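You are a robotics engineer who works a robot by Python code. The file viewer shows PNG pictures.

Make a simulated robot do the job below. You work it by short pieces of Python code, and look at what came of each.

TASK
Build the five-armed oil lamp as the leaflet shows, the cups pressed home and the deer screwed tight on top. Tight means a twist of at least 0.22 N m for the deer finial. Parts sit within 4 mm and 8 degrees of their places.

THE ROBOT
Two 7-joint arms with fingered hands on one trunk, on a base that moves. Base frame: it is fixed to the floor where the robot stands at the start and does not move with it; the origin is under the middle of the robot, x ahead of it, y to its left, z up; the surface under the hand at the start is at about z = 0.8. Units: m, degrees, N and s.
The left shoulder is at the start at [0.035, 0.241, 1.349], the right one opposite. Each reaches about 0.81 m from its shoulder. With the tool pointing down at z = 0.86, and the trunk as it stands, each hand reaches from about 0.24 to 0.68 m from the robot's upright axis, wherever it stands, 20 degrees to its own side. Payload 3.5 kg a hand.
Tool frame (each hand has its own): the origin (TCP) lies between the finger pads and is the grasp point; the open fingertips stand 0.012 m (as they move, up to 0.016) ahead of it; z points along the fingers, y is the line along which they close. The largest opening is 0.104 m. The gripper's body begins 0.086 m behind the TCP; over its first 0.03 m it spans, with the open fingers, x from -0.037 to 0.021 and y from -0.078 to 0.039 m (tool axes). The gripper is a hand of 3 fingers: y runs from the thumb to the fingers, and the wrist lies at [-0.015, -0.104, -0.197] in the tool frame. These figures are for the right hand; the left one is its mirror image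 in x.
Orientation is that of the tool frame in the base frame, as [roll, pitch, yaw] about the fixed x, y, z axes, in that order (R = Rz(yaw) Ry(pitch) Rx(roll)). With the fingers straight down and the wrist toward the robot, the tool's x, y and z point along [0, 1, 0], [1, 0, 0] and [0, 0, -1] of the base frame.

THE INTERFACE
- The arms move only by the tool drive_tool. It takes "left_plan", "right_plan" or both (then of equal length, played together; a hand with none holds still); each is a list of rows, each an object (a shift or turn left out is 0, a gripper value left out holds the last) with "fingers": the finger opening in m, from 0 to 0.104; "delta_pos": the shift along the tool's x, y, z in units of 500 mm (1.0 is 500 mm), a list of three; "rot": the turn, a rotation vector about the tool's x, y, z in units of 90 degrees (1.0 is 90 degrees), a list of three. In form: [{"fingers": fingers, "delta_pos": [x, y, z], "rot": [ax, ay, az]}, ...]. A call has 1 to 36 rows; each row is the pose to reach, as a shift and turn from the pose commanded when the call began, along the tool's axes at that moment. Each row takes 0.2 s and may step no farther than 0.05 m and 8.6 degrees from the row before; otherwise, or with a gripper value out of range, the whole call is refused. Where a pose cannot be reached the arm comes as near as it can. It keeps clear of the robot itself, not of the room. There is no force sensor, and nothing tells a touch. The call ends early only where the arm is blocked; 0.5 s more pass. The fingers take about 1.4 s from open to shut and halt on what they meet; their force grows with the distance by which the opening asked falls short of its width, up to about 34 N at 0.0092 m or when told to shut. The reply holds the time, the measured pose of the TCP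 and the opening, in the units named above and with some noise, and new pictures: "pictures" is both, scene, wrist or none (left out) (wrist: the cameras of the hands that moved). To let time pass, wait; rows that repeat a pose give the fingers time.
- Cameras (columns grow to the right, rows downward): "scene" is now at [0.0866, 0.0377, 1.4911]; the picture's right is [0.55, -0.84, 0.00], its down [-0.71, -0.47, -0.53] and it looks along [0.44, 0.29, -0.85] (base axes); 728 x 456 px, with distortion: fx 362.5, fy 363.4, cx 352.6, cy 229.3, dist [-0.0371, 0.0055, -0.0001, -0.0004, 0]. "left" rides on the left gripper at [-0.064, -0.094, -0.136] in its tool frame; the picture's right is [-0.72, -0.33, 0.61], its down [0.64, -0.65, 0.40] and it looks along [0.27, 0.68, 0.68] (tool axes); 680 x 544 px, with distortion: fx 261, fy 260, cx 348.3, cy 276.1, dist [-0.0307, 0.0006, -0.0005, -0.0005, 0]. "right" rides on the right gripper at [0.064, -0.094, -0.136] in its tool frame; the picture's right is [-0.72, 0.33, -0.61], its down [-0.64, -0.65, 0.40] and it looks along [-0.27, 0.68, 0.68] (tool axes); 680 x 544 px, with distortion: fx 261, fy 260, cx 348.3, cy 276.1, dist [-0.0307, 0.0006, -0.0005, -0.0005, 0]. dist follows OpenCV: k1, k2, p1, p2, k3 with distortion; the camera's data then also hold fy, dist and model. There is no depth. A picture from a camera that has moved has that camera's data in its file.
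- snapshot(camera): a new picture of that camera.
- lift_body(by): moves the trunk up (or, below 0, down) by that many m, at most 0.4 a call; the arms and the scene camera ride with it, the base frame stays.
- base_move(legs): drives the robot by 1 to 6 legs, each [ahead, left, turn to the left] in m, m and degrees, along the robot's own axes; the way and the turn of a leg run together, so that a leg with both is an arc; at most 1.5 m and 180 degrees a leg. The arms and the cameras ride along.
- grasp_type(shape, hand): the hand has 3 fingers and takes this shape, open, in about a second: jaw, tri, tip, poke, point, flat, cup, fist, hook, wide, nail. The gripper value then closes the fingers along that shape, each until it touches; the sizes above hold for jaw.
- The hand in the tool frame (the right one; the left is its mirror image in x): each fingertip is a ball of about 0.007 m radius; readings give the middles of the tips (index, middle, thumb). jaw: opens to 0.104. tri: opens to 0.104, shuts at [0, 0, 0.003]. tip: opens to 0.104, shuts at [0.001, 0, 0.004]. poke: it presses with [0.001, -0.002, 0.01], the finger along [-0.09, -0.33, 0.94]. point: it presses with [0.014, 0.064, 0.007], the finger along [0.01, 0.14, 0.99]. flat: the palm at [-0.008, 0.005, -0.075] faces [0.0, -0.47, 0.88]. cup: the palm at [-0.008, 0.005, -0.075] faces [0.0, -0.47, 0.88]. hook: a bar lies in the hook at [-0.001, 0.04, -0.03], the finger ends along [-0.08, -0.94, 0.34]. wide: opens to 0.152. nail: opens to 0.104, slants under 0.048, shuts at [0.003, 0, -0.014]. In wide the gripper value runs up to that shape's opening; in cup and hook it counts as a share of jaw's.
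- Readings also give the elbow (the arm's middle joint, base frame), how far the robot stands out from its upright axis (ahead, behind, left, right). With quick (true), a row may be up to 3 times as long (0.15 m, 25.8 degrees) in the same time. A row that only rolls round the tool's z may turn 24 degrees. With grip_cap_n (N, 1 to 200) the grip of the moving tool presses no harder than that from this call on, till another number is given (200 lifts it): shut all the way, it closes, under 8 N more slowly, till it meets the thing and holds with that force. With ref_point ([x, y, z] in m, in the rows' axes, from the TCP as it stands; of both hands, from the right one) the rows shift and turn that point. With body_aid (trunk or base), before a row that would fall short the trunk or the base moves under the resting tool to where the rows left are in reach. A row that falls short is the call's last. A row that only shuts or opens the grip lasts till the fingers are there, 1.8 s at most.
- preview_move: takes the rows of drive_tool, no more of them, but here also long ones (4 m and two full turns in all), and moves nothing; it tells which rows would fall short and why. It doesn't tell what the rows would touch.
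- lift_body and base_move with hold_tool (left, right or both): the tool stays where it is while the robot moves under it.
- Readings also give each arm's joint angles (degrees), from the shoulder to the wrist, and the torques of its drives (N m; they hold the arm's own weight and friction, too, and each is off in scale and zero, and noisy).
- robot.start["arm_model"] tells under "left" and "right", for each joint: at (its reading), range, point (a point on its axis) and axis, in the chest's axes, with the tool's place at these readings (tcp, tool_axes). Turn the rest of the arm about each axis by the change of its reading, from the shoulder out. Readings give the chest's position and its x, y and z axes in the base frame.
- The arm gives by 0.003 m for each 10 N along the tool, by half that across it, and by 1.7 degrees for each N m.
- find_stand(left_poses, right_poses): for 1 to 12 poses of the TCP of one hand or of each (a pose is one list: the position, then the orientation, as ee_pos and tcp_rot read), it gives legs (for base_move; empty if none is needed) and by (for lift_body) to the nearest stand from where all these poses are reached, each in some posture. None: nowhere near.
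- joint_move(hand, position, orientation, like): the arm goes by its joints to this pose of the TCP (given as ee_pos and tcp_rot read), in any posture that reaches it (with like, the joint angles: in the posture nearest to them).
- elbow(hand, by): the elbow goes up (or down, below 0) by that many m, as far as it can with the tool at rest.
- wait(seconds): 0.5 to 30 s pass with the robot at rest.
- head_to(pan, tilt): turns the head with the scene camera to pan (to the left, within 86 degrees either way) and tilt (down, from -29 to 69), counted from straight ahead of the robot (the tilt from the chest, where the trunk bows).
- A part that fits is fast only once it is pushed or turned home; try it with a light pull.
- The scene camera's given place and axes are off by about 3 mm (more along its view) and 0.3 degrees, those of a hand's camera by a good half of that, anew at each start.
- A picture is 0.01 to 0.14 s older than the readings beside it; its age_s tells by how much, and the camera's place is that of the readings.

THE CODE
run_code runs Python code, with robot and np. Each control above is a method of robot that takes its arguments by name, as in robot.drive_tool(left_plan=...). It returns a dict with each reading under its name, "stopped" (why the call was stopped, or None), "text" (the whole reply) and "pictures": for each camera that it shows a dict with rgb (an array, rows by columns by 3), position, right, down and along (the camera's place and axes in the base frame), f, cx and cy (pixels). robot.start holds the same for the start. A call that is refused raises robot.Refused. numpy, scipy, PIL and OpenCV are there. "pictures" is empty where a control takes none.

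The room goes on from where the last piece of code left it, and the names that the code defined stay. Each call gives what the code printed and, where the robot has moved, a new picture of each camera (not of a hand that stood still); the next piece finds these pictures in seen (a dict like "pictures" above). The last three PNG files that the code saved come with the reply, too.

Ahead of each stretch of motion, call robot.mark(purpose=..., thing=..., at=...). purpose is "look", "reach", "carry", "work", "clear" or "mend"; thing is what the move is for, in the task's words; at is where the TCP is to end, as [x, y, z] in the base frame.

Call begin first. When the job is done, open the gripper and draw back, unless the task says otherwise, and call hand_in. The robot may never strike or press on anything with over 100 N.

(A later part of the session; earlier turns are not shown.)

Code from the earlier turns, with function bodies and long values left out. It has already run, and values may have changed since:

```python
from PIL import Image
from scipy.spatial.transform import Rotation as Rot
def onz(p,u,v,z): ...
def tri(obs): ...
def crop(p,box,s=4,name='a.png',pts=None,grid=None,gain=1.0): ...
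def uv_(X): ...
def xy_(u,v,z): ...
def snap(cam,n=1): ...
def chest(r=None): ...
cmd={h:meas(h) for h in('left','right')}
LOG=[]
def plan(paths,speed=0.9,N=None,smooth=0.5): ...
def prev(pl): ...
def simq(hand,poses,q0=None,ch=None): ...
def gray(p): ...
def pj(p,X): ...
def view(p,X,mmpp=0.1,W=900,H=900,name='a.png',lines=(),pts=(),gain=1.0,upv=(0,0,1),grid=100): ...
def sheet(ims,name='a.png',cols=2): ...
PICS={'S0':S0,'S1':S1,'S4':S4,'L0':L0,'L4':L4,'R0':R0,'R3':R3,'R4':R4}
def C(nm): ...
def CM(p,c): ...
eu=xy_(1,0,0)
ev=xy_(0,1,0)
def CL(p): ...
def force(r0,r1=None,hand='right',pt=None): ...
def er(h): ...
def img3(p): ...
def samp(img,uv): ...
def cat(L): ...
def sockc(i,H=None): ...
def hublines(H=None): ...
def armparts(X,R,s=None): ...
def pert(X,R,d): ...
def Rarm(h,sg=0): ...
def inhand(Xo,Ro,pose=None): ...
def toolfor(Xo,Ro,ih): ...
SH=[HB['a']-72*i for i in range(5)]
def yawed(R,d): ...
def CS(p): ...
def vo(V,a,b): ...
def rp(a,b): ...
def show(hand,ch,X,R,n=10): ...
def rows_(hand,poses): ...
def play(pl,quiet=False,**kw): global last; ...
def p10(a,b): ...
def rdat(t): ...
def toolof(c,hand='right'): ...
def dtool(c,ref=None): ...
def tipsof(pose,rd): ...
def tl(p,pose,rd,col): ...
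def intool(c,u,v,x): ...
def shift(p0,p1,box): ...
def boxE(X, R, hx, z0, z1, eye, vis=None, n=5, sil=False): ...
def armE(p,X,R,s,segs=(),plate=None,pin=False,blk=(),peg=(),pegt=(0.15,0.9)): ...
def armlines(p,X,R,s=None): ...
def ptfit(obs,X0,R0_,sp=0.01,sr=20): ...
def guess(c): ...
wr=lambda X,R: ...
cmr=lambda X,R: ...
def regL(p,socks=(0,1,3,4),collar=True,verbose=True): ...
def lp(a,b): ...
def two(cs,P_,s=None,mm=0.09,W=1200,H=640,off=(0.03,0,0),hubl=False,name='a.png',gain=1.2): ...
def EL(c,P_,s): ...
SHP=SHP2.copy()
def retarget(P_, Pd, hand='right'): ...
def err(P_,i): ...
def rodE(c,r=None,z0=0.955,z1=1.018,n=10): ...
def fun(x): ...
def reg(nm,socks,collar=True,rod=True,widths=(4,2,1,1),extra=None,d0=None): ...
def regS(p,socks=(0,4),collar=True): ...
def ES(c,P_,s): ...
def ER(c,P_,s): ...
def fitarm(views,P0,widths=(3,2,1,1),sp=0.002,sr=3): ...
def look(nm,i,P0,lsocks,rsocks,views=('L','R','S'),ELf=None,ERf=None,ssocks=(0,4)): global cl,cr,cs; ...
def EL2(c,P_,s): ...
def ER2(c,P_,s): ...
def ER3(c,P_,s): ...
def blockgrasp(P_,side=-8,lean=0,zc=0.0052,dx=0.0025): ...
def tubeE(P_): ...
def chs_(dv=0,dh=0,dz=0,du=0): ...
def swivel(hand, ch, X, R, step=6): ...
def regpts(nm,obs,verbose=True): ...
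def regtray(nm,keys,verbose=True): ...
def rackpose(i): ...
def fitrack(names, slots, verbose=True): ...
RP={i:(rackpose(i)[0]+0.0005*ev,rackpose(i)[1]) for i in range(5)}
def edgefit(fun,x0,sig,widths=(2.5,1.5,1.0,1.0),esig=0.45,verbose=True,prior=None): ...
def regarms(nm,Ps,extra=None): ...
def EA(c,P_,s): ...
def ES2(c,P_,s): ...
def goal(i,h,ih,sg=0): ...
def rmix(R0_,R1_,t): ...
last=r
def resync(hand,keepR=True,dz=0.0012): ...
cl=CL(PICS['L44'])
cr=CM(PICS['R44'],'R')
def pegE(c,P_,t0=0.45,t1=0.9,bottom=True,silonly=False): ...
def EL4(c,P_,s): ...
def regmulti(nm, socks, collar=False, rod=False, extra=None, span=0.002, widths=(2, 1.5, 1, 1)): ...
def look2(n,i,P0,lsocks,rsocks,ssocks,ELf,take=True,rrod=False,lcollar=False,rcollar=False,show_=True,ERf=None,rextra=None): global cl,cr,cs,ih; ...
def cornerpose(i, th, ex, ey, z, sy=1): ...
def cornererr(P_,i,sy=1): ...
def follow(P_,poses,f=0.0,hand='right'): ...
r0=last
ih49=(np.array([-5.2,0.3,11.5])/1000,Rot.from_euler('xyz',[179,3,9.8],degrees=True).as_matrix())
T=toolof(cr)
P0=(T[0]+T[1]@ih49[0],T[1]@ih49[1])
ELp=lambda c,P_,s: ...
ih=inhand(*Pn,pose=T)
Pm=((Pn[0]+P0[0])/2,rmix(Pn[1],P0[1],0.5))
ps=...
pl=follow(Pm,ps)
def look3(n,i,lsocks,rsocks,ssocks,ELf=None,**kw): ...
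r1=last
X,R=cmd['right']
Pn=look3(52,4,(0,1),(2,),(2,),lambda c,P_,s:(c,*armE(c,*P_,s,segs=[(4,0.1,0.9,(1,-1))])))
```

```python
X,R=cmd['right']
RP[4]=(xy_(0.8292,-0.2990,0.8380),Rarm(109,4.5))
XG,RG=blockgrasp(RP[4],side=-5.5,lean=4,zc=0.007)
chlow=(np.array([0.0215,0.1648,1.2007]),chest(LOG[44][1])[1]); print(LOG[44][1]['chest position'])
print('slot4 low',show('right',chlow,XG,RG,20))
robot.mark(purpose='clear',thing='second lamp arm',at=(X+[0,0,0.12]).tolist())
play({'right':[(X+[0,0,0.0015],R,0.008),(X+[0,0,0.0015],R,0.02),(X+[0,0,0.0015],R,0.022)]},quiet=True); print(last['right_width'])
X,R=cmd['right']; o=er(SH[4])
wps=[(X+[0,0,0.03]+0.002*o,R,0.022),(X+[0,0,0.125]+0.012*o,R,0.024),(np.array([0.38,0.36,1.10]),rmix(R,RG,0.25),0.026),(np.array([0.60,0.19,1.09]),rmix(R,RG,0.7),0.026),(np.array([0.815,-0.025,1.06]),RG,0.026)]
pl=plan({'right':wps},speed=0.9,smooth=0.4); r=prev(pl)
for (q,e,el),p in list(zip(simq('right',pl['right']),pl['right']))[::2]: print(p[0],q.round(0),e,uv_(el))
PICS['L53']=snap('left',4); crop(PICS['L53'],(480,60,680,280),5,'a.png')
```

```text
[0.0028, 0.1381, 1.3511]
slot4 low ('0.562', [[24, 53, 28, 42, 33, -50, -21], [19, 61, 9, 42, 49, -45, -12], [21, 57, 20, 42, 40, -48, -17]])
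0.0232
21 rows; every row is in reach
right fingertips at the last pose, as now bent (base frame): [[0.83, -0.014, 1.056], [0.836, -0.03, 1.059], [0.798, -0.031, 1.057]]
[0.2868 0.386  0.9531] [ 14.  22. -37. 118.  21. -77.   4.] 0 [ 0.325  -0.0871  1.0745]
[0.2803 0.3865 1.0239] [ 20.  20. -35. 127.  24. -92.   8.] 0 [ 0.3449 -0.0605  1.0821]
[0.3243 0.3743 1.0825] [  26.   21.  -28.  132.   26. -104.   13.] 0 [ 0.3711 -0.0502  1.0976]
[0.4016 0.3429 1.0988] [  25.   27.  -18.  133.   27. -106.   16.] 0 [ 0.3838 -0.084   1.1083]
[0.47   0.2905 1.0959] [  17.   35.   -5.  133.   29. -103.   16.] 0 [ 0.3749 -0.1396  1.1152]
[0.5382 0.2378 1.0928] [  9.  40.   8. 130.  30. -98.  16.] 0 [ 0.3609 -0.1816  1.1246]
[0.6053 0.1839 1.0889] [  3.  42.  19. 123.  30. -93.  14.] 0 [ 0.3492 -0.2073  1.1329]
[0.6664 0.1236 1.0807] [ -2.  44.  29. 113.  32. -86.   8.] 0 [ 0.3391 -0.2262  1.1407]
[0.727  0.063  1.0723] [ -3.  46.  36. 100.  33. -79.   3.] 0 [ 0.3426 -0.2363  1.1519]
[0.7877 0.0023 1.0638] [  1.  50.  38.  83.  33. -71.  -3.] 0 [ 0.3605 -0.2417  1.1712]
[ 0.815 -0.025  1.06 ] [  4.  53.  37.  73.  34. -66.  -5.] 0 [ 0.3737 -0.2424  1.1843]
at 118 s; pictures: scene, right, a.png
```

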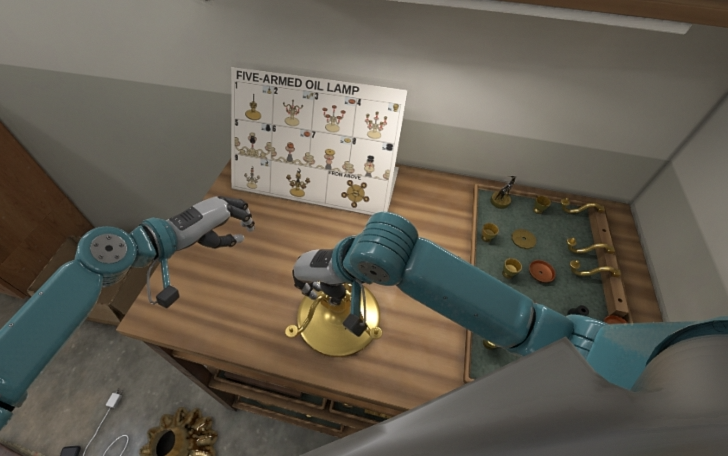

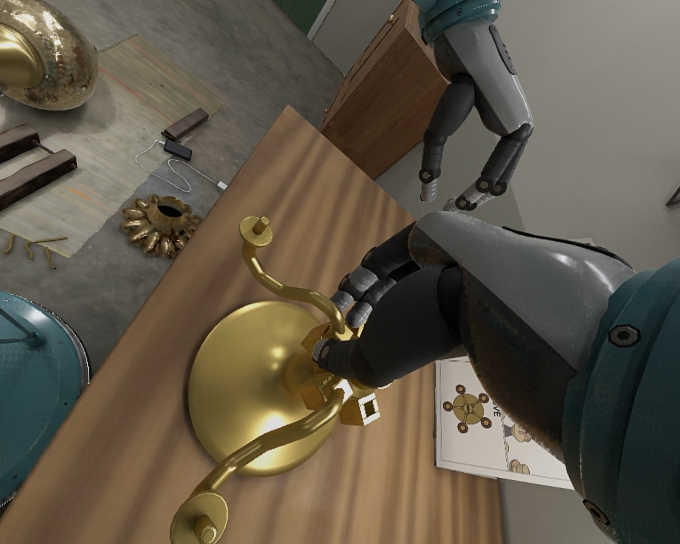

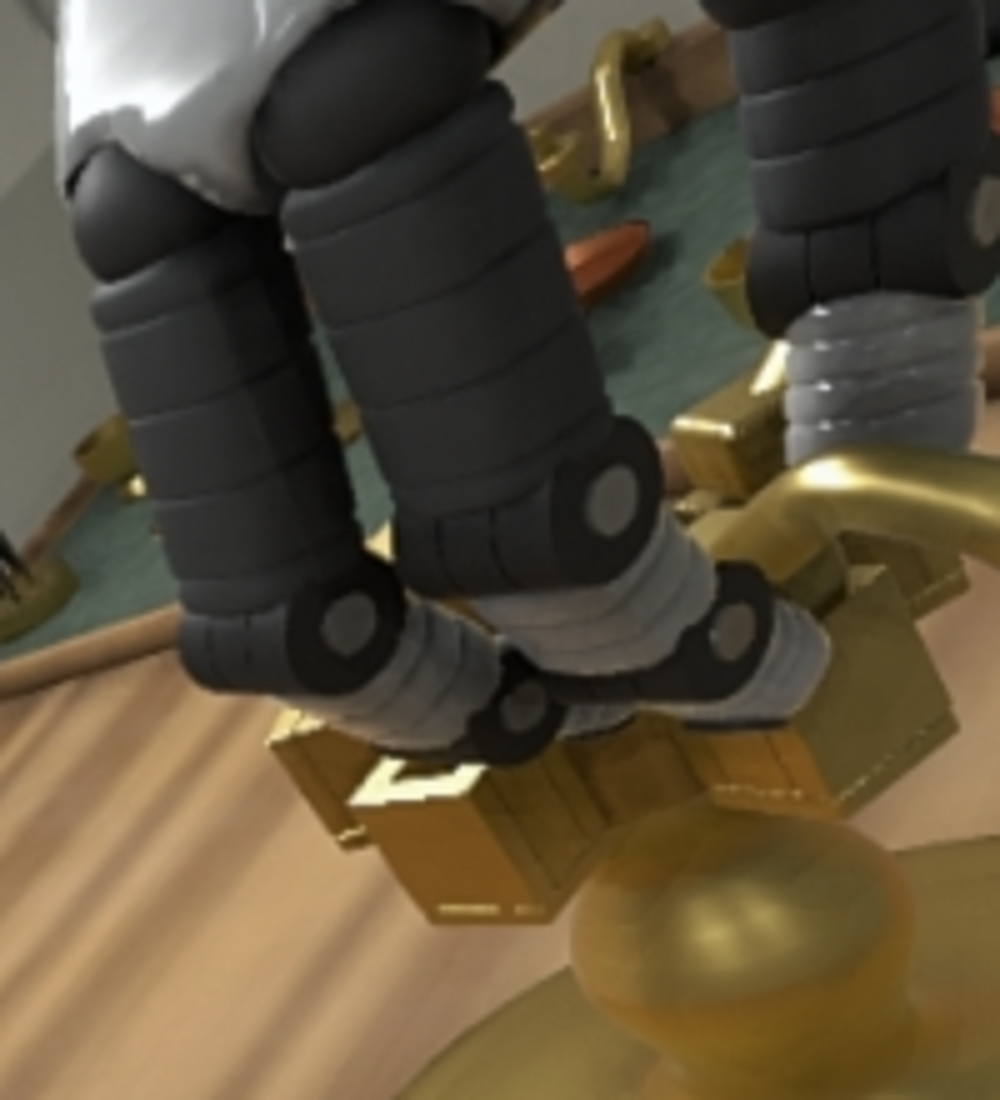

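```python
wps[1]=(X+[0,0,0.145]+0.014*o,R,0.024); wps[2]=(np.array([0.38,0.355,1.105]),rmix(R,RG,0.25),0.026)
pl=plan({'right':wps},speed=0.9,smooth=0.4); r=prev(pl); print([p[0].round(3).tolist() for p in pl['right'][:7]])
if 'every row' in r['text']:
    play({'right':pl['right']})
    PICS['L54']=snap('left',5); PICS['S54']=snap('scene',6); PICS['R54']=snap('right',4)
    robot.mark(purpose='reach',thing='third lamp arm',at=XG.tolist())
    last=robot.lift_body(by=-0.15,hold_tool='left'); print(last['text']); resync('right')
    pl=plan({'right':[(XG+[0,0,0.035]-0.01*eu,RG,0.026),(XG+[0,0,0.017],RG,0.026)]},speed=0.7); prev(pl)
    print(show('right',chest(),XG,RG,20))
crop(PICS['L54'],(480,60,680,280),5,'a.png')
```

```text
21 rows; every row is in reach
right fingertips at the last pose, as now bent (base frame): [[0.83, -0.014, 1.056], [0.836, -0.03, 1.059], [0.798, -0.031, 1.057]]
[[0.287, 0.386, 0.953], [0.284, 0.386, 0.982], [0.28, 0.387, 1.025], [0.278, 0.386, 1.069], [0.309, 0.376, 1.093], [0.351, 0.364, 1.1], [0.391, 0.346, 1.104]]
right pos [ 0.8154 -0.0228  1.0608] meas-cmd mm [0.4 2.2 0.8] rot [ 0.13 -0.06 -0.28] w 0.0284 q [5.6, 52.6, 37.5, 72.4, 32.9, -67.0, -6.3] tq [4.34, 13.92, 4.64, 3.96, -0.02, 0.78, -0.03] elbow [0.4312, -0.1027, 1.1829]
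t 123.3 chest [0.0028, 0.1381, 1.3506] stopped None
time: 126.3
left_ee_pos: [0.2993, 0.5717, 0.9792]
left_tcp_rot: [149.7, -0.1, 82.1]
left_width: 0.0115
left_shape: jaw
left_fingertips: [[-0.0059, 0.013, 0.0042], [0.0108, 0.0132, 0.0036], [0.0, -0.0144, 0.0027]]
left_joint angles: [56.8, 32.5, -53.0, 100.8, 72.7, -40.1, -15.4]
left_joint torques: [13.29, 1.45, 5.06, 2.73, 0.3, 0.73, -0.04]
left_elbow: [-0.1561, 0.5754, 1.0343]
right_ee_pos: [0.8151, -0.0233, 0.9095]
right_tcp_rot: [175.9, 9.9, 108.7]
right_width: 0.0284
right_shape: jaw
right_fingertips: [[0.0059, 0.0207, 0.0044], [-0.0104, 0.0195, 0.003], [0.0001, -0.0207, 0.0021]]
right_joint angles: [2.9, 50.8, 45.7, 78.2, 34.8, -69.1, -7.9]
right_joint torques: [4.09, 14.66, 4.62, 3.52, 0.03, 0.8, -0.04]
right_elbow: [0.4364, -0.094, 1.0208]
trunk travel left (down, up): [-0.294, 0.46]
robot x, y, heading: [-0.0053, 0.127, 54.6]
stands out: [0.573, 0.24, 0.459, 0.802]
chest position: [0.0213, 0.1655, 1.1992]
chest axes: [[0.5732, 0.8086, -0.1327], [-0.8158, 0.5783, 0.0], [0.0768, 0.1083, 0.9912]]
head pan, tilt: [-22.0, 52.0]
right meas [ 0.8149 -0.0243  0.9103] R-cmd [ 0.12 -0.07 -0.08]
4 rows; every row is in reach
right fingertips at the last pose, as now bent (base frame): [[0.897, 0.002, 0.86], [0.903, -0.014, 0.863], [0.861, -0.017, 0.86]]
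('0.562', [[28, 55, 25, 43, 36, -50, -19], [26, 71, -17, 43, 68, -36, -4], [27, 56, 22, 43, 38, -49, -18]])
at 126 s; pictures: scene, right, a.png
```

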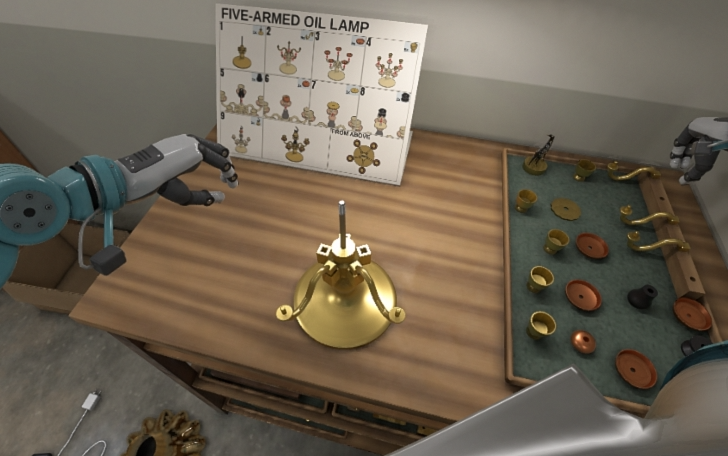

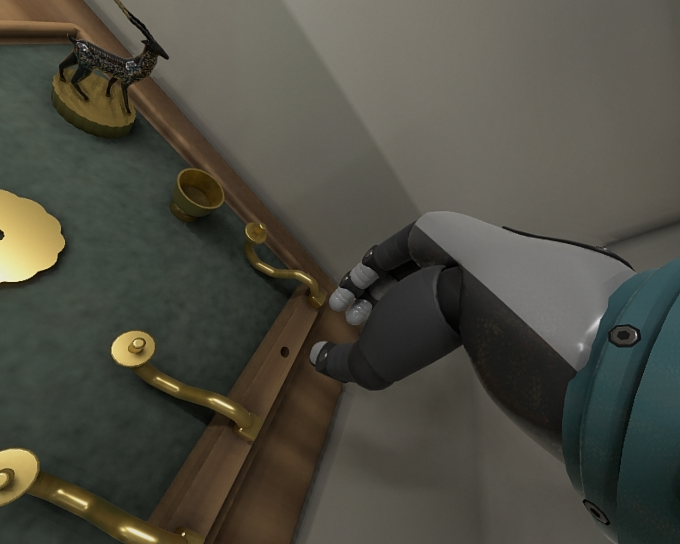

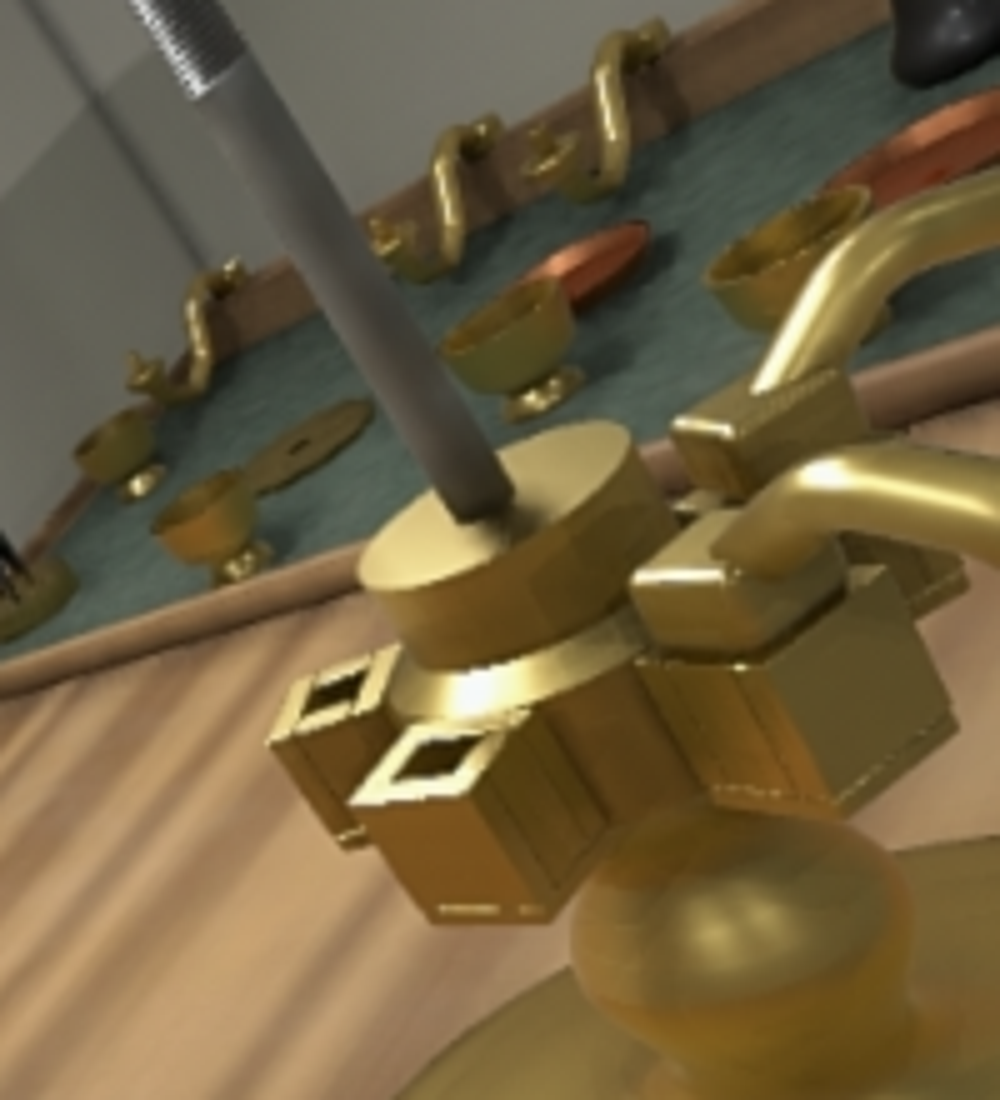

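```python
cs=CM(snap('scene',2),'S'); wall=[uv_(onz(cs,*q,0.80)) for q in((420,131),(500,143),(684,171))]; print(wall)
if min(w[0] for w in wall)>0.90:
    play(pl)
    PICS['R55']=snap('right',5)
    c=CM(PICS['R55'],'R'); print(dtool(c)); T=toolof(c)
    c=regarms('R55',[RP[2],RP[4]]);print(dtool(c)); T=toolof(c)
    print('tips in arm frame',[(1000*RP[4][1].T@(t-RP[4][0])).round(1) for t in tipsof(T,last)])
    ims=[view(c,RP[i][0]+RP[i][1]@np.array([0.04,0,0]),0.13,1000,800,None,gain=1.5,lines=armlines(c,*RP[i])+tl(c,T,last,(255,255,0)))['im'] for i in (2,4)]
    sheet(ims,'a.png',2)
```

```text
[array([0.9087, 0.1927, 0.8   ]), array([0.91  , 0.0021, 0.8   ]), array([ 0.9159, -0.4094,  0.8   ])]
right pos [ 0.8805 -0.0087  0.8646] meas-cmd mm [ 0.6  0.7 -0.6] rot [ 0.19  0.06 -0.2 ] w 0.0284 q [27.7, 55.9, 25.2, 44.8, 35.9, -52.6, -17.7] tq [5.61, 13.88, 3.77, 4.23, 0.07, 0.91, -0.05] elbow [0.4838, -0.0413, 1.0546]
t 127.5 chest [0.0213, 0.1655, 1.1992] stopped None
(array([2.4, 2.4, 0.2]), array([ 0.14,  0.08, -0.11]))
edge rms px 0.28 used ['0/68', '47/68'] max prior dev 2.3
(array([ 1.9,  0.5, -1.8]), array([ 0.11,  0.15, -0.17]))
tips in arm frame [array([  7. , -22.7,  22. ]), array([ -9.1, -21.4,  24.8]), array([ 1.3, 18.8, 22.1])]
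at 128 s; pictures: scene, right, a.png
```

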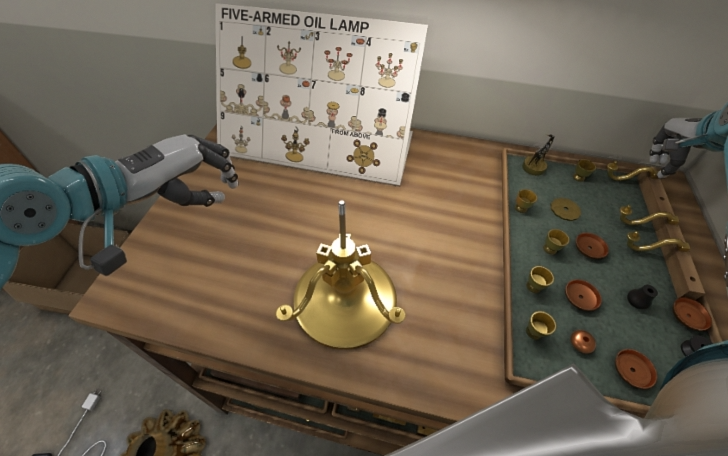

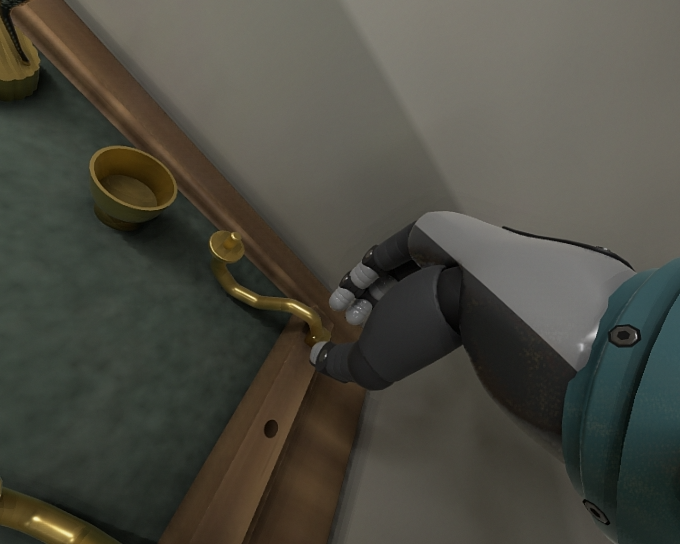

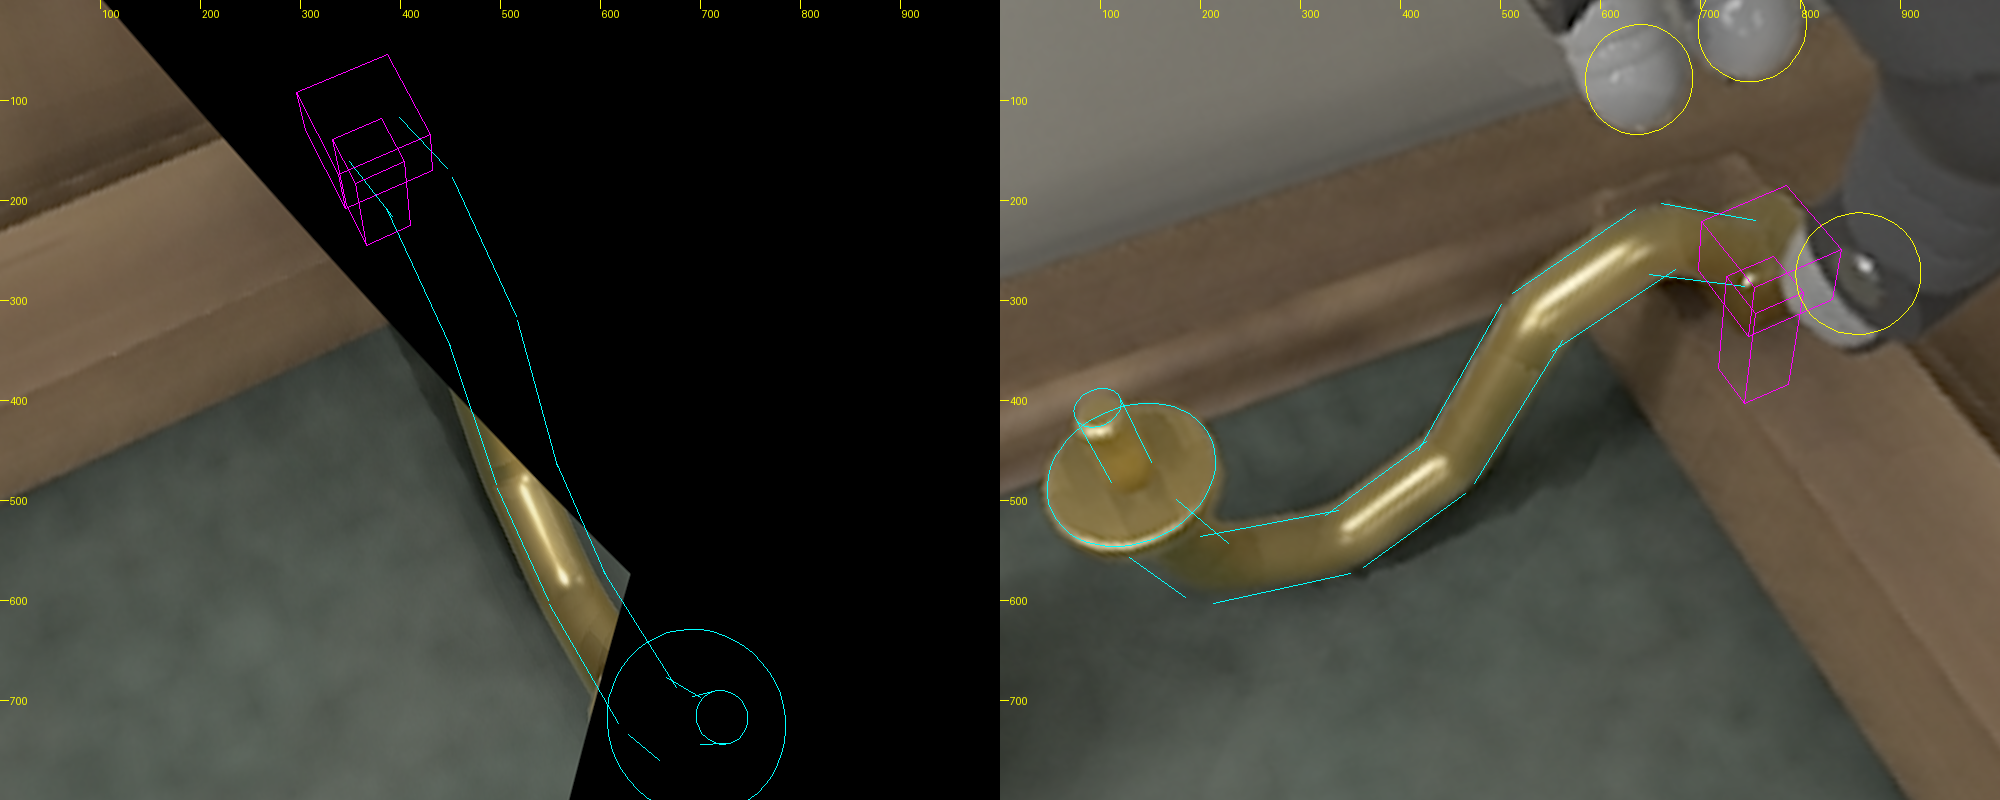

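```python
r0=last; X,R=cmd['right']; Xd=X+RP[4][1]@np.array([0.0006,0.0011,0])+[0,0,-0.0158]+0.0008*ev
pl=plan({'right':[(Xd,R,0.022)]},N=3); pl['right']+=[(Xd,R,0.0),(Xd,R,0.0)]
play(pl,grip_cap_n=12); print(force(r0)[0]); print(last['right_fingertips'])
def rackfit(n,P0s,ref):
    global cr,cs,ih
    PICS['R%d'%n]=snap('right',5); PICS['S%d'%n]=snap('scene',8); cs=regtray('S%d'%n,['d1','d2','disc'])
    cr=regarms('R%d'%n,ref) if ref else CM(PICS['R%d'%n],'R'); T=toolof(cr); print(dtool(cr)); res=[]
    for P0 in P0s or [(T[0]+T[1]@ih[0],T[1]@ih[1])]:
        P_=fitarm([(cr,EA),(cs,ES2)],P0,widths=(5,3,2,1,1),sp=0.0012,sr=4); res.append((edgescore([(cr,EA),(cs,ES2)],P_),P_))
        print('score %.1f'%res[-1][0],uv_(P_[0]),Rot.from_matrix(P_[1]).as_euler('xyz',degrees=True).round(1))
    P_=max(res,key=lambda t:t[0])[1]; ih=inhand(*P_,pose=T); print('in hand',(ih[0]*1000).round(1),Rot.from_matrix(ih[1]).as_euler('xyz',degrees=True).round(1))
    print('tips in arm frame',[(1000*P_[1].T@(t-P_[0])).round(1) for t in tipsof(T,last)])
    sheet([view(k,P_[0]+0.04*P_[1][:,0],0.15,900,600,None,gain=1.5,lines=armlines(k,*P_))['im'] for k in (cs,cr)],'a.png',2); return P_
def edgescore(vs,P_):
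    out=[]
    for c,f in vs:
        _,Pn_,T_=f(c,P_,SHP); uv=pj(c,Pn_); t=pj(c,Pn_+1e-4*T_)-uv; t/=np.linalg.norm(t,axis=1)[:,None]; n=np.c_[-t[:,1],t[:,0]]
        im=np.sqrt(np.clip(img3(c),0,None))*16; q=uv[:,None,:]
        out.append(np.minimum(np.linalg.norm(samp(im,q+0.6*n[:,None,:])-samp(im,q-0.6*n[:,None,:]),axis=2),30).mean())
    return np.mean(out)
Pn=rackfit(56,[(RP[4][0],Rarm(h,s)) for h,s in((109,4),(104,1),(99,1))],None)
```

```text
right pos [ 0.879  -0.0086  0.8489] meas-cmd mm [ 0.6 -0.2 -0.4] rot [ 0.09  0.03 -0.2 ] w 0.0099 q [27.6, 54.8, 25.0, 43.0, 36.0, -50.3, -18.6] tq [6.11, 13.8, 3.02, 3.07, 0.07, 0.87, -0.06] elbow [0.4811, -0.0379, 1.0501]
t 129.6 chest [0.0208, 0.1656, 1.1992] stopped None
[-1.2618 -0.1043  2.3686]
[[0.006, 0.01, 0.0031], [-0.0106, 0.0118, 0.0036], [0.0001, -0.0105, 0.0016]]
S56 [ 0.3 -0.3  0.4] [-0.   -0.01 -0.01] {'d1': [-0.1, -0.0], 'd2': [0.1, -0.1], 'disc': [0.1, 0.2]}
(array([ 0.4,  0.8, -0.2]), array([ 0.07,  0.12, -0.07]))
edge rms px 0.34 used ['28/92', '35/68'] max prior dev 1.3
score 14.2 [ 0.8308 -0.2987  0.8365] [ -5.2   4.5 106.4]
edge rms px 0.33 used ['46/92', '41/68'] max prior dev 4.0
score 18.7 [ 0.8299 -0.2968  0.8332] [  3.2  -4.1 102.1]
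edge rms px 0.35 used ['68/92', '44/68'] max prior dev 2.5
score 23.9 [ 0.8281 -0.2988  0.841 ] [-2.3  0.8 99.8]
in hand [-4. -1.  9.] [-176.8    8.3    9.8]
tips in arm frame [array([12.5, -8.9,  4.6]), array([ -3.5, -13.4,   6.7]), array([ 3.5, 10.4,  6.4])]
at 130 s; pictures: scene, right, a.png
```

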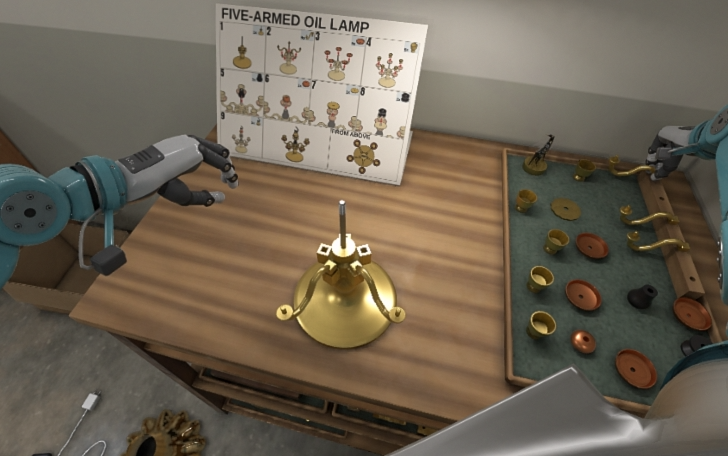

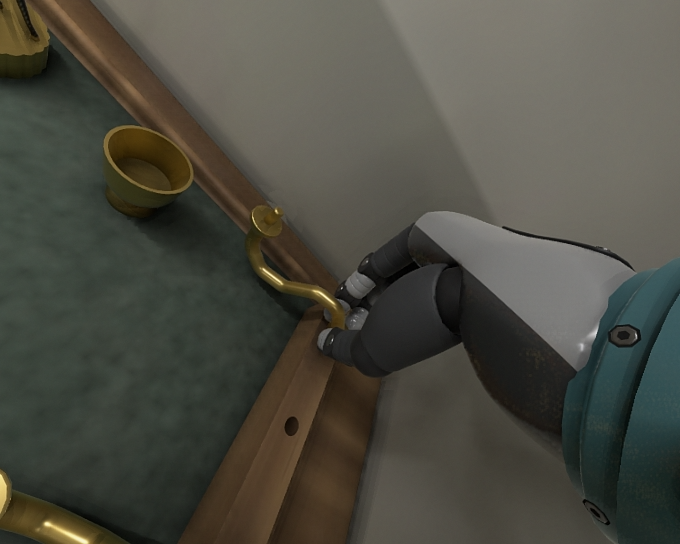

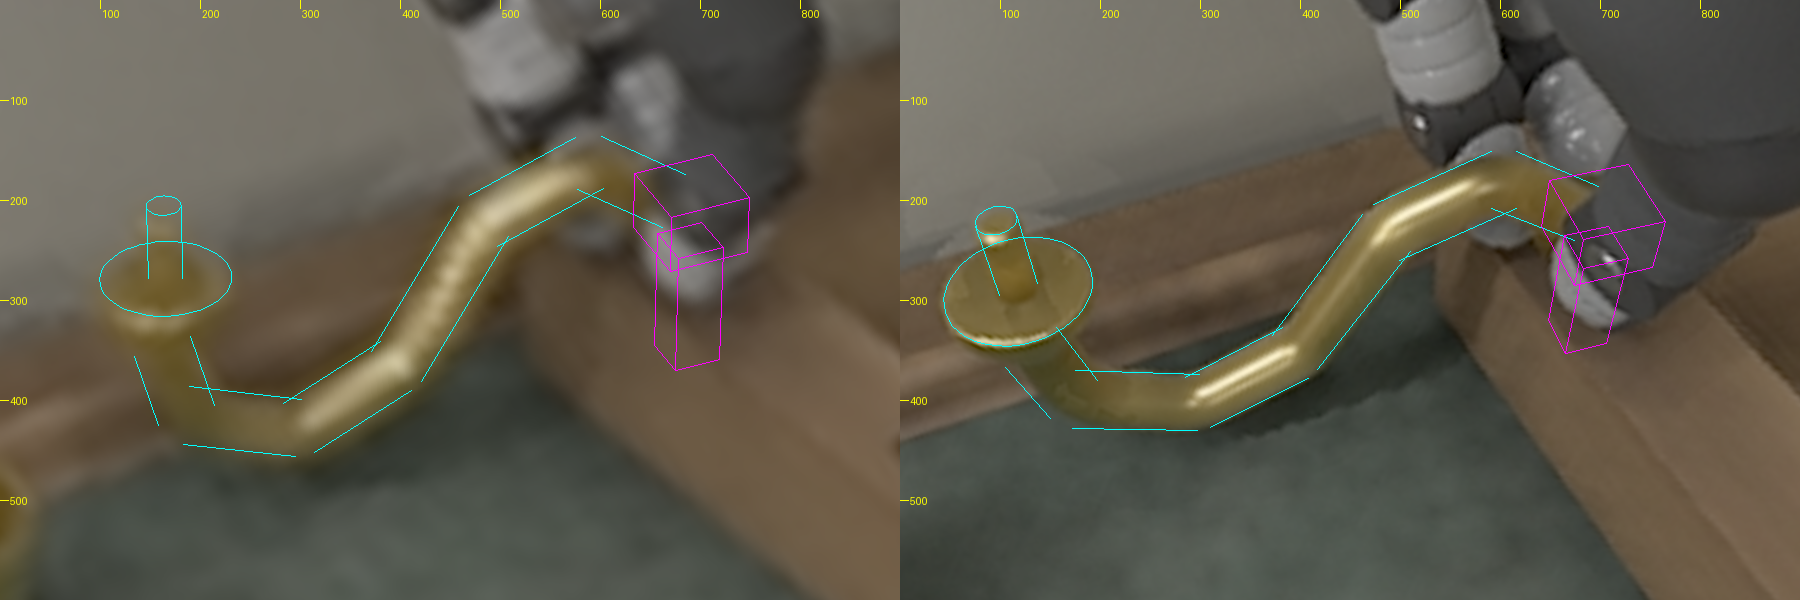

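```python
robot.mark(purpose='carry',thing='third lamp arm',at=(sockc(0)+[0,0,0.01]).tolist())
X,R=cmd['right']
pl=plan({'right':[(X+[0,0,0.05],R,0.0),(X+[0,0,0.055]-0.085*eu+0.02*ev,R,0.0)]},speed=0.45,smooth=0.25); print([p[0].round(4).tolist() for p in pl['right']])
pl={'right':[(X+[0,0,z],R,0.0) for z in(0.003,0.011,0.022,0.034)]+[(X+[0,0,z]+t*(-0.085*eu+0.02*ev),R,0.0) for z,t in((0.045,0.08),(0.051,0.3),(0.054,0.58),(0.055,0.85),(0.055,1))]}
play(pl)
Pn=rackfit(57,None,[RP[2],RP[1]])
for dz in(0,0.07):
  for i in(0,1,2):
    for sy in(1,-1,0):
        Xs,Rs_=toolfor(*(cornerpose(i,12,-1.9,-1.9,1,sy) if sy else cornerpose(i,0,-.45,-.45,-20)),ih); print(dz,i,sy,show('right',chs_(dz=dz),Xs,Rs_,14))
```

```text
[[0.8784, -0.0084, 0.8549], [0.8784, -0.0084, 0.8695], [0.8755, -0.0087, 0.8916], [0.8561, -0.0107, 0.9004], [0.8339, -0.0129, 0.9019], [0.8116, -0.0152, 0.9032], [0.7971, -0.0166, 0.904], [0.7916, -0.0172, 0.9043]]
right pos [ 0.7931 -0.0173  0.9012] meas-cmd mm [ 1.5 -0.1 -3.1] rot [ 0.19  0.06 -0.2 ] w 0.0099 q [-1.5, 47.4, 47.3, 85.7, 33.7, -70.6, -4.5] tq [3.87, 14.47, 4.93, 3.59, 0.12, 0.87, -0.08] elbow [0.4155, -0.101, 1.0108]
t 131.9 chest [0.0214, 0.1659, 1.2004] stopped None
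S57 [ 0.2 -0.3  0.4] [-0.   -0.01 -0.01] {'d1': [-0.1, -0.0], 'd2': [0.1, -0.1], 'disc': [0.1, 0.1]}
edge rms px 0.38 used ['60/68', '58/68'] max prior dev 2.1
(array([ 1.2,  1.1, -3.3]), array([ 0.07,  0.06, -0.2 ]))
edge rms px 0.30 used ['60/92', '53/68'] max prior dev 2.1
score 22.1 [ 0.7432 -0.2796  0.8955] [-6.3  5.9 97.1]
in hand [-5.2 -1.6  6.5] [179.6   3.   11.9]
tips in arm frame [array([13.2, -8.1,  2.1]), array([ -2.5, -14.6,   3.4]), array([ 4.2, 10.3,  3.9])]
0 0 1 ('0.447', [[18, -9, -42, 91, -46, -103, 53], [76, 4, -114, 91, 43, -105, 121], [14, -13, -37, 91, -51, -99, 50]])
0 0 -1 ('0.453', [[63, 17, -85, 89, 42, -101, 96], [62, 17, -84, 89, 41, -101, 96], [57, 16, -77, 89, 36, -105, 92]])
0 0 0 ('0.416', [[16, 0, -39, 100, -26, -98, 61], [60, 20, -94, 100, 25, -99, 112], [11, -7, -31, 100, -34, -94, 53]])
0 1 1 ('0.568', [[74, -7, -110, 37, 81, -112, 143], [74, -7, -110, 37, 81, -112, 143], [74, -7, -110, 38, 81, -112, 143]])
0 1 -1 ('0.495', [[74, 19, -95, 75, 78, -99, 156], [68, 19, -86, 75, 70, -105, 155], [66, 19, -84, 75, 69, -106, 154]])
0 1 0 ('0.510', [[70, 9, -98, 69, 66, -108, 165], [68, 9, -95, 69, 64, -109, 165], [67, 9, -94, 69, 62, -110, 164]])
0 2 1 ('0.550', [[68, 18, -87, 50, 108, -107, -159], [80, 15, -119, 50, 134, -95, -166], [80, 15, -119, 50, 135, -95, -166]])
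0 2 -1 ('0.451', [[48, 30, -58, 90, 75, -104, -140], [43, 27, -51, 90, 70, -108, -141], [43, 27, -50, 90, 69, -109, -142]])
0 2 0 ('0.520', [[60, 19, -76, 65, 86, -106, -141], [59, 18, -74, 65, 84, -108, -141], [58, 18, -71, 65, 81, -109, -142]])
0.07 0 1 ('0.485', [[15, -10, -41, 79, -47, -92, 62], [15, -10, -40, 79, -48, -92, 62], [15, -10, -40, 79, -48, -92, 62]])
0.07 0 -1 ('0.485', [[56, 14, -86, 79, 35, -92, 94], [53, 13, -82, 79, 32, -94, 92], [44, 11, -69, 79, 20, -98, 83]])
0.07 0 0 ('0.456', [[19, 6, -48, 88, -20, -89, 74], [46, 17, -86, 88, 11, -91, 105], [33, 14, -68, 88, -2, -93, 92]])
0.07 1 1 ('0.598', [])
0.07 1 -1 ('0.524', [[55, 13, -74, 63, 53, -103, 146], [53, 13, -72, 63, 50, -104, 145], [51, 12, -66, 63, 45, -107, 143]])
0.07 1 0 ('0.543', [[63, 3, -101, 54, 61, -99, 160], [56, 3, -86, 54, 47, -105, 156], [51, 2, -75, 54, 35, -108, 151]])
0.07 2 1 ('0.582', [])
0.07 2 -1 ('0.483', [[48, 29, -69, 79, 75, -91, -146], [42, 26, -57, 79, 67, -98, -148], [36, 22, -47, 79, 59, -104, -151]])
0.07 2 0 ('0.553', [[54, 11, -72, 48, 75, -102, -152], [54, 11, -72, 48, 75, -102, -152], [50, 10, -63, 48, 66, -106, -153]])
at 132 s; pictures: scene, right, a.png
```

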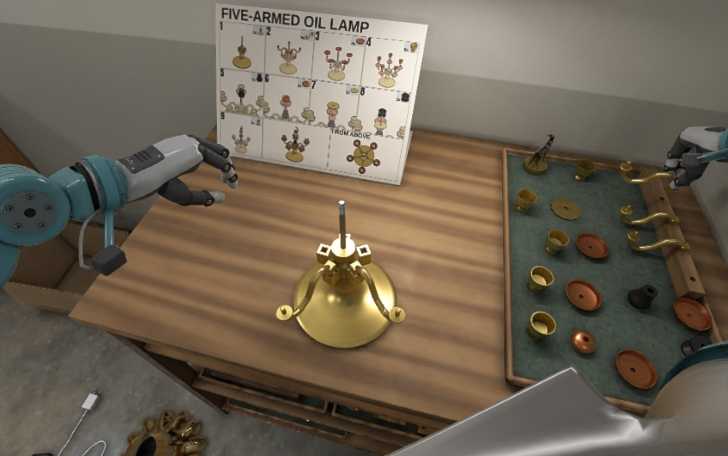

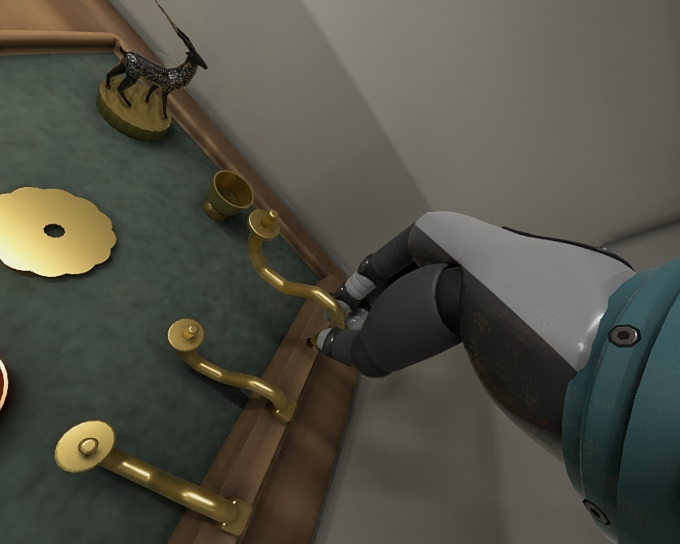

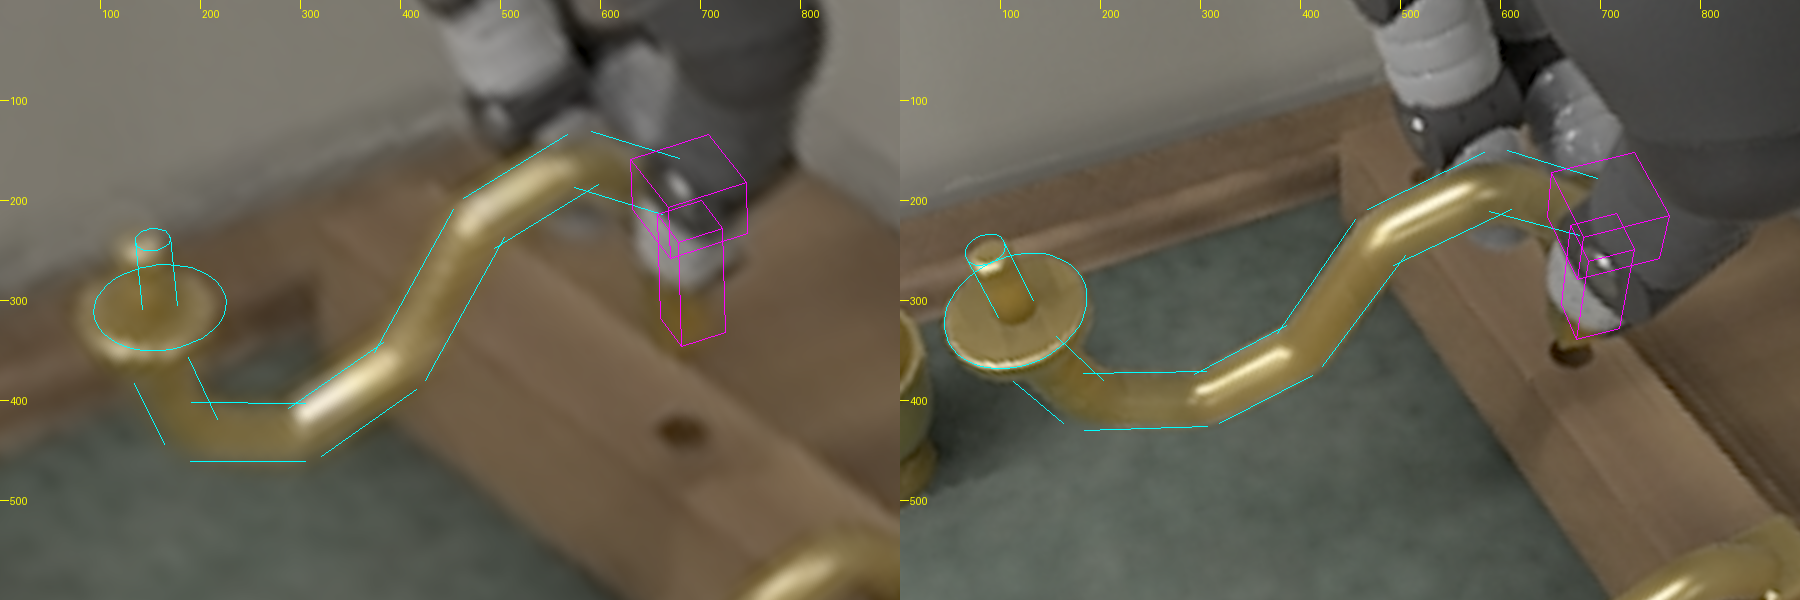

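```python
ih=(np.array([-5,-0.3,10.5])/1000,Rot.from_euler('xyz',[180,4.5,11],degrees=True).as_matrix())
last=robot.lift_body(by=0.22,hold_tool='left'); print(last['stopped'],last['chest position'],last['chest axes'],last['left_ee_pos']); resync('right')
OFF=np.array([0.0008,0.0024,-0.0024])
X,R=cmd['right']; Xs,Rs_=toolfor(*cornerpose(0,12,-1.9,-1.9,7,-1),ih); Xs=Xs-OFF
wps=[(np.array([0.60,0.19,1.115]),rmix(R,Rs_,0.2),0),(np.array([0.40,0.39,1.10]),rmix(R,Rs_,0.5),0),(Xs+[0.005,0.012,0.08],rmix(R,Rs_,0.9),0),(Xs,Rs_,0)]
pl=plan({'right':wps},speed=0.7); prev(pl)
for (q,e,el),p in list(zip(simq('right',pl['right']),pl['right']))[::2]: print(p[0],q.round(0),e,uv_(el))
```

```text
None [-0.003, 0.1321, 1.4196] [[0.5782, 0.8157, -0.0193], [-0.8158, 0.5783, 0.0001], [0.0113, 0.0157, 0.9998]] [0.3007, 0.5709, 0.9779]
right meas [ 0.7916 -0.0168  1.1223] R-cmd [ 0.04 -0.02 -0.17]
24 rows; every row is in reach
right fingertips at the last pose, as now bent (base frame): [[0.323, 0.43, 0.959], [0.333, 0.416, 0.964], [0.309, 0.417, 0.968]]
[ 0.7858 -0.0106  1.1232] [  2.  48.  39.  81.  29. -71.  -3.] 0 [ 0.3549 -0.2337  1.2298]
[0.7478 0.0305 1.1215] [  1.  43.  36.  93.  24. -77.   4.] 0 [ 0.3422 -0.2232  1.2111]
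[0.7017 0.0802 1.1195] [  1.  39.  30. 104.  18. -84.  12.] 0 [ 0.3343 -0.2068  1.194 ]
[0.6556 0.13   1.1175] [  4.  35.  22. 112.  12. -92.  19.] 0 [ 0.3334 -0.1852  1.1807]
[0.6094 0.1796 1.1153] [  8.  31.  11. 117.   6. -99.  25.] 0 [ 0.3374 -0.1563  1.1696]
[0.562  0.228  1.1121] [  13.   27.    1.  119.   -1. -105.   29.] 0 [ 0.342  -0.1198  1.1606]
[0.514  0.276  1.1086] [  18.   20.  -10.  118.   -8. -111.   33.] 0 [ 0.3439 -0.0766  1.1551]
[0.4661 0.3239 1.105 ] [  23.   13.  -18.  114.  -14. -115.   37.] 0 [ 0.3413 -0.0295  1.1544]
[0.418  0.3714 1.1004] [  25.    1.  -21.  107.  -25. -115.   36.] 0 [0.3134 0.0318 1.1544]
[0.3672 0.4091 1.0777] [  27.   -6.  -25.   97.  -27. -114.   40.] 0 [0.2954 0.0676 1.1616]
[0.3251 0.4303 1.0317] [  26.  -11.  -27.   85.  -26. -109.   46.] 0 [0.2755 0.0864 1.1646]
[0.3185 0.4243 0.9766] [  23.  -11.  -27.   79.  -25. -101.   49.] 0 [0.2657 0.0767 1.1566]
at 136 s; pictures: scene, right
```

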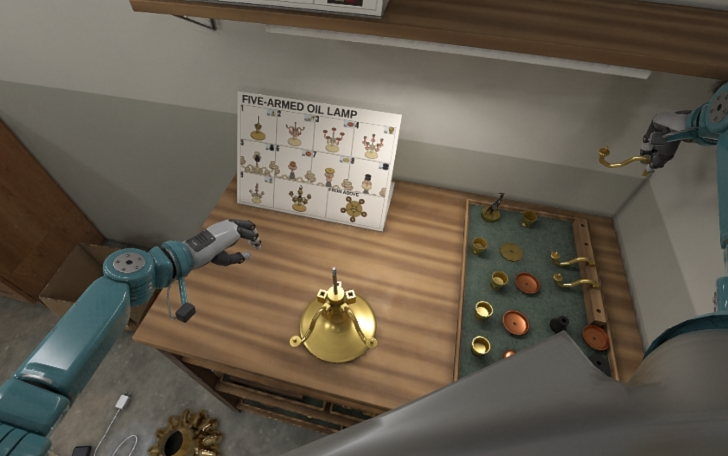

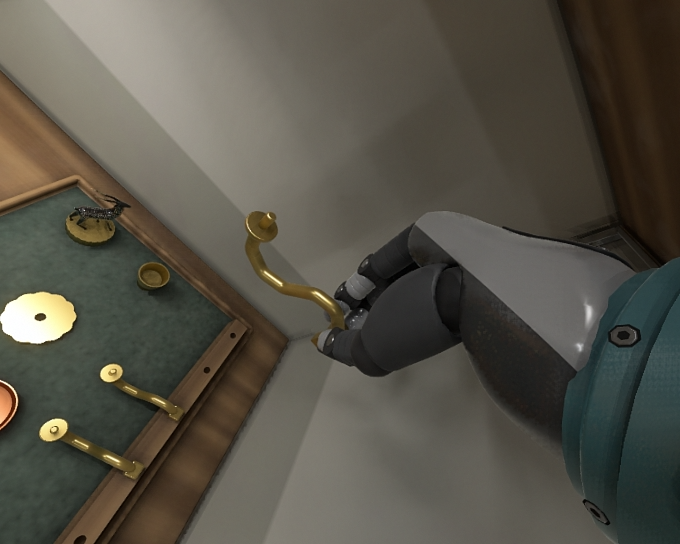

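```python
cs=CM(snap('scene',2),'S'); X_,e_=tri([(cs,648,76),(C('S43'),686,31)]); print('light strip end',uv_(X_),e_)
wps=[(np.array([0.60,0.19,1.10]),rmix(R,Rs_,0.2),0),(np.array([0.41,0.395,1.08]),rmix(R,Rs_,0.55),0),(Xs+[0.006,0.014,0.07],rmix(R,Rs_,0.9),0),(Xs,Rs_,0)]
pl=plan({'right':wps},speed=0.7); r=prev(pl)
if 'every row' in r['text']:
    play(pl)
    PICS['R58']=snap('right',5); PICS['L58']=snap('left',6); PICS['S58']=snap('scene',6)
    cl=CL(PICS['L58']); cr=CM(PICS['R58'],'R'); T=toolof(cr); P0=(T[0]+T[1]@ih[0],T[1]@ih[1])
    sheet([view(k,sockc(0)+[0,0,0.01]+0.02*er(SH[0]),0.14,1000,800,None,gain=1.2,lines=armlines(k,*P0)+hublines())['im'] for k in (cl,cr,CM(PICS['S58'],'S'))],'a.png',2)
```

```text
light strip end [ 0.7114 -0.1601  1.2952] [0.0003, 0.0003]
24 rows; every row is in reach
right fingertips at the last pose, as now bent (base frame): [[0.323, 0.43, 0.959], [0.333, 0.416, 0.964], [0.309, 0.417, 0.968]]
right pos [0.3179 0.4202 0.9653] meas-cmd mm [-0.1 -2.8 -2.9] rot [ 0.05 -0.18 -0.02] w 0.0093 q [28.6, -1.4, -40.8, 77.5, -9.1, -102.4, 61.1] tq [10.32, -3.14, 2.6, 4.5, -0.34, 0.28, -0.08] elbow [0.2779, 0.1559, 1.1613]
t 141.2 chest [-0.003, 0.1322, 1.4201] stopped None
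at 141 s; pictures: scene, right, a.png
```

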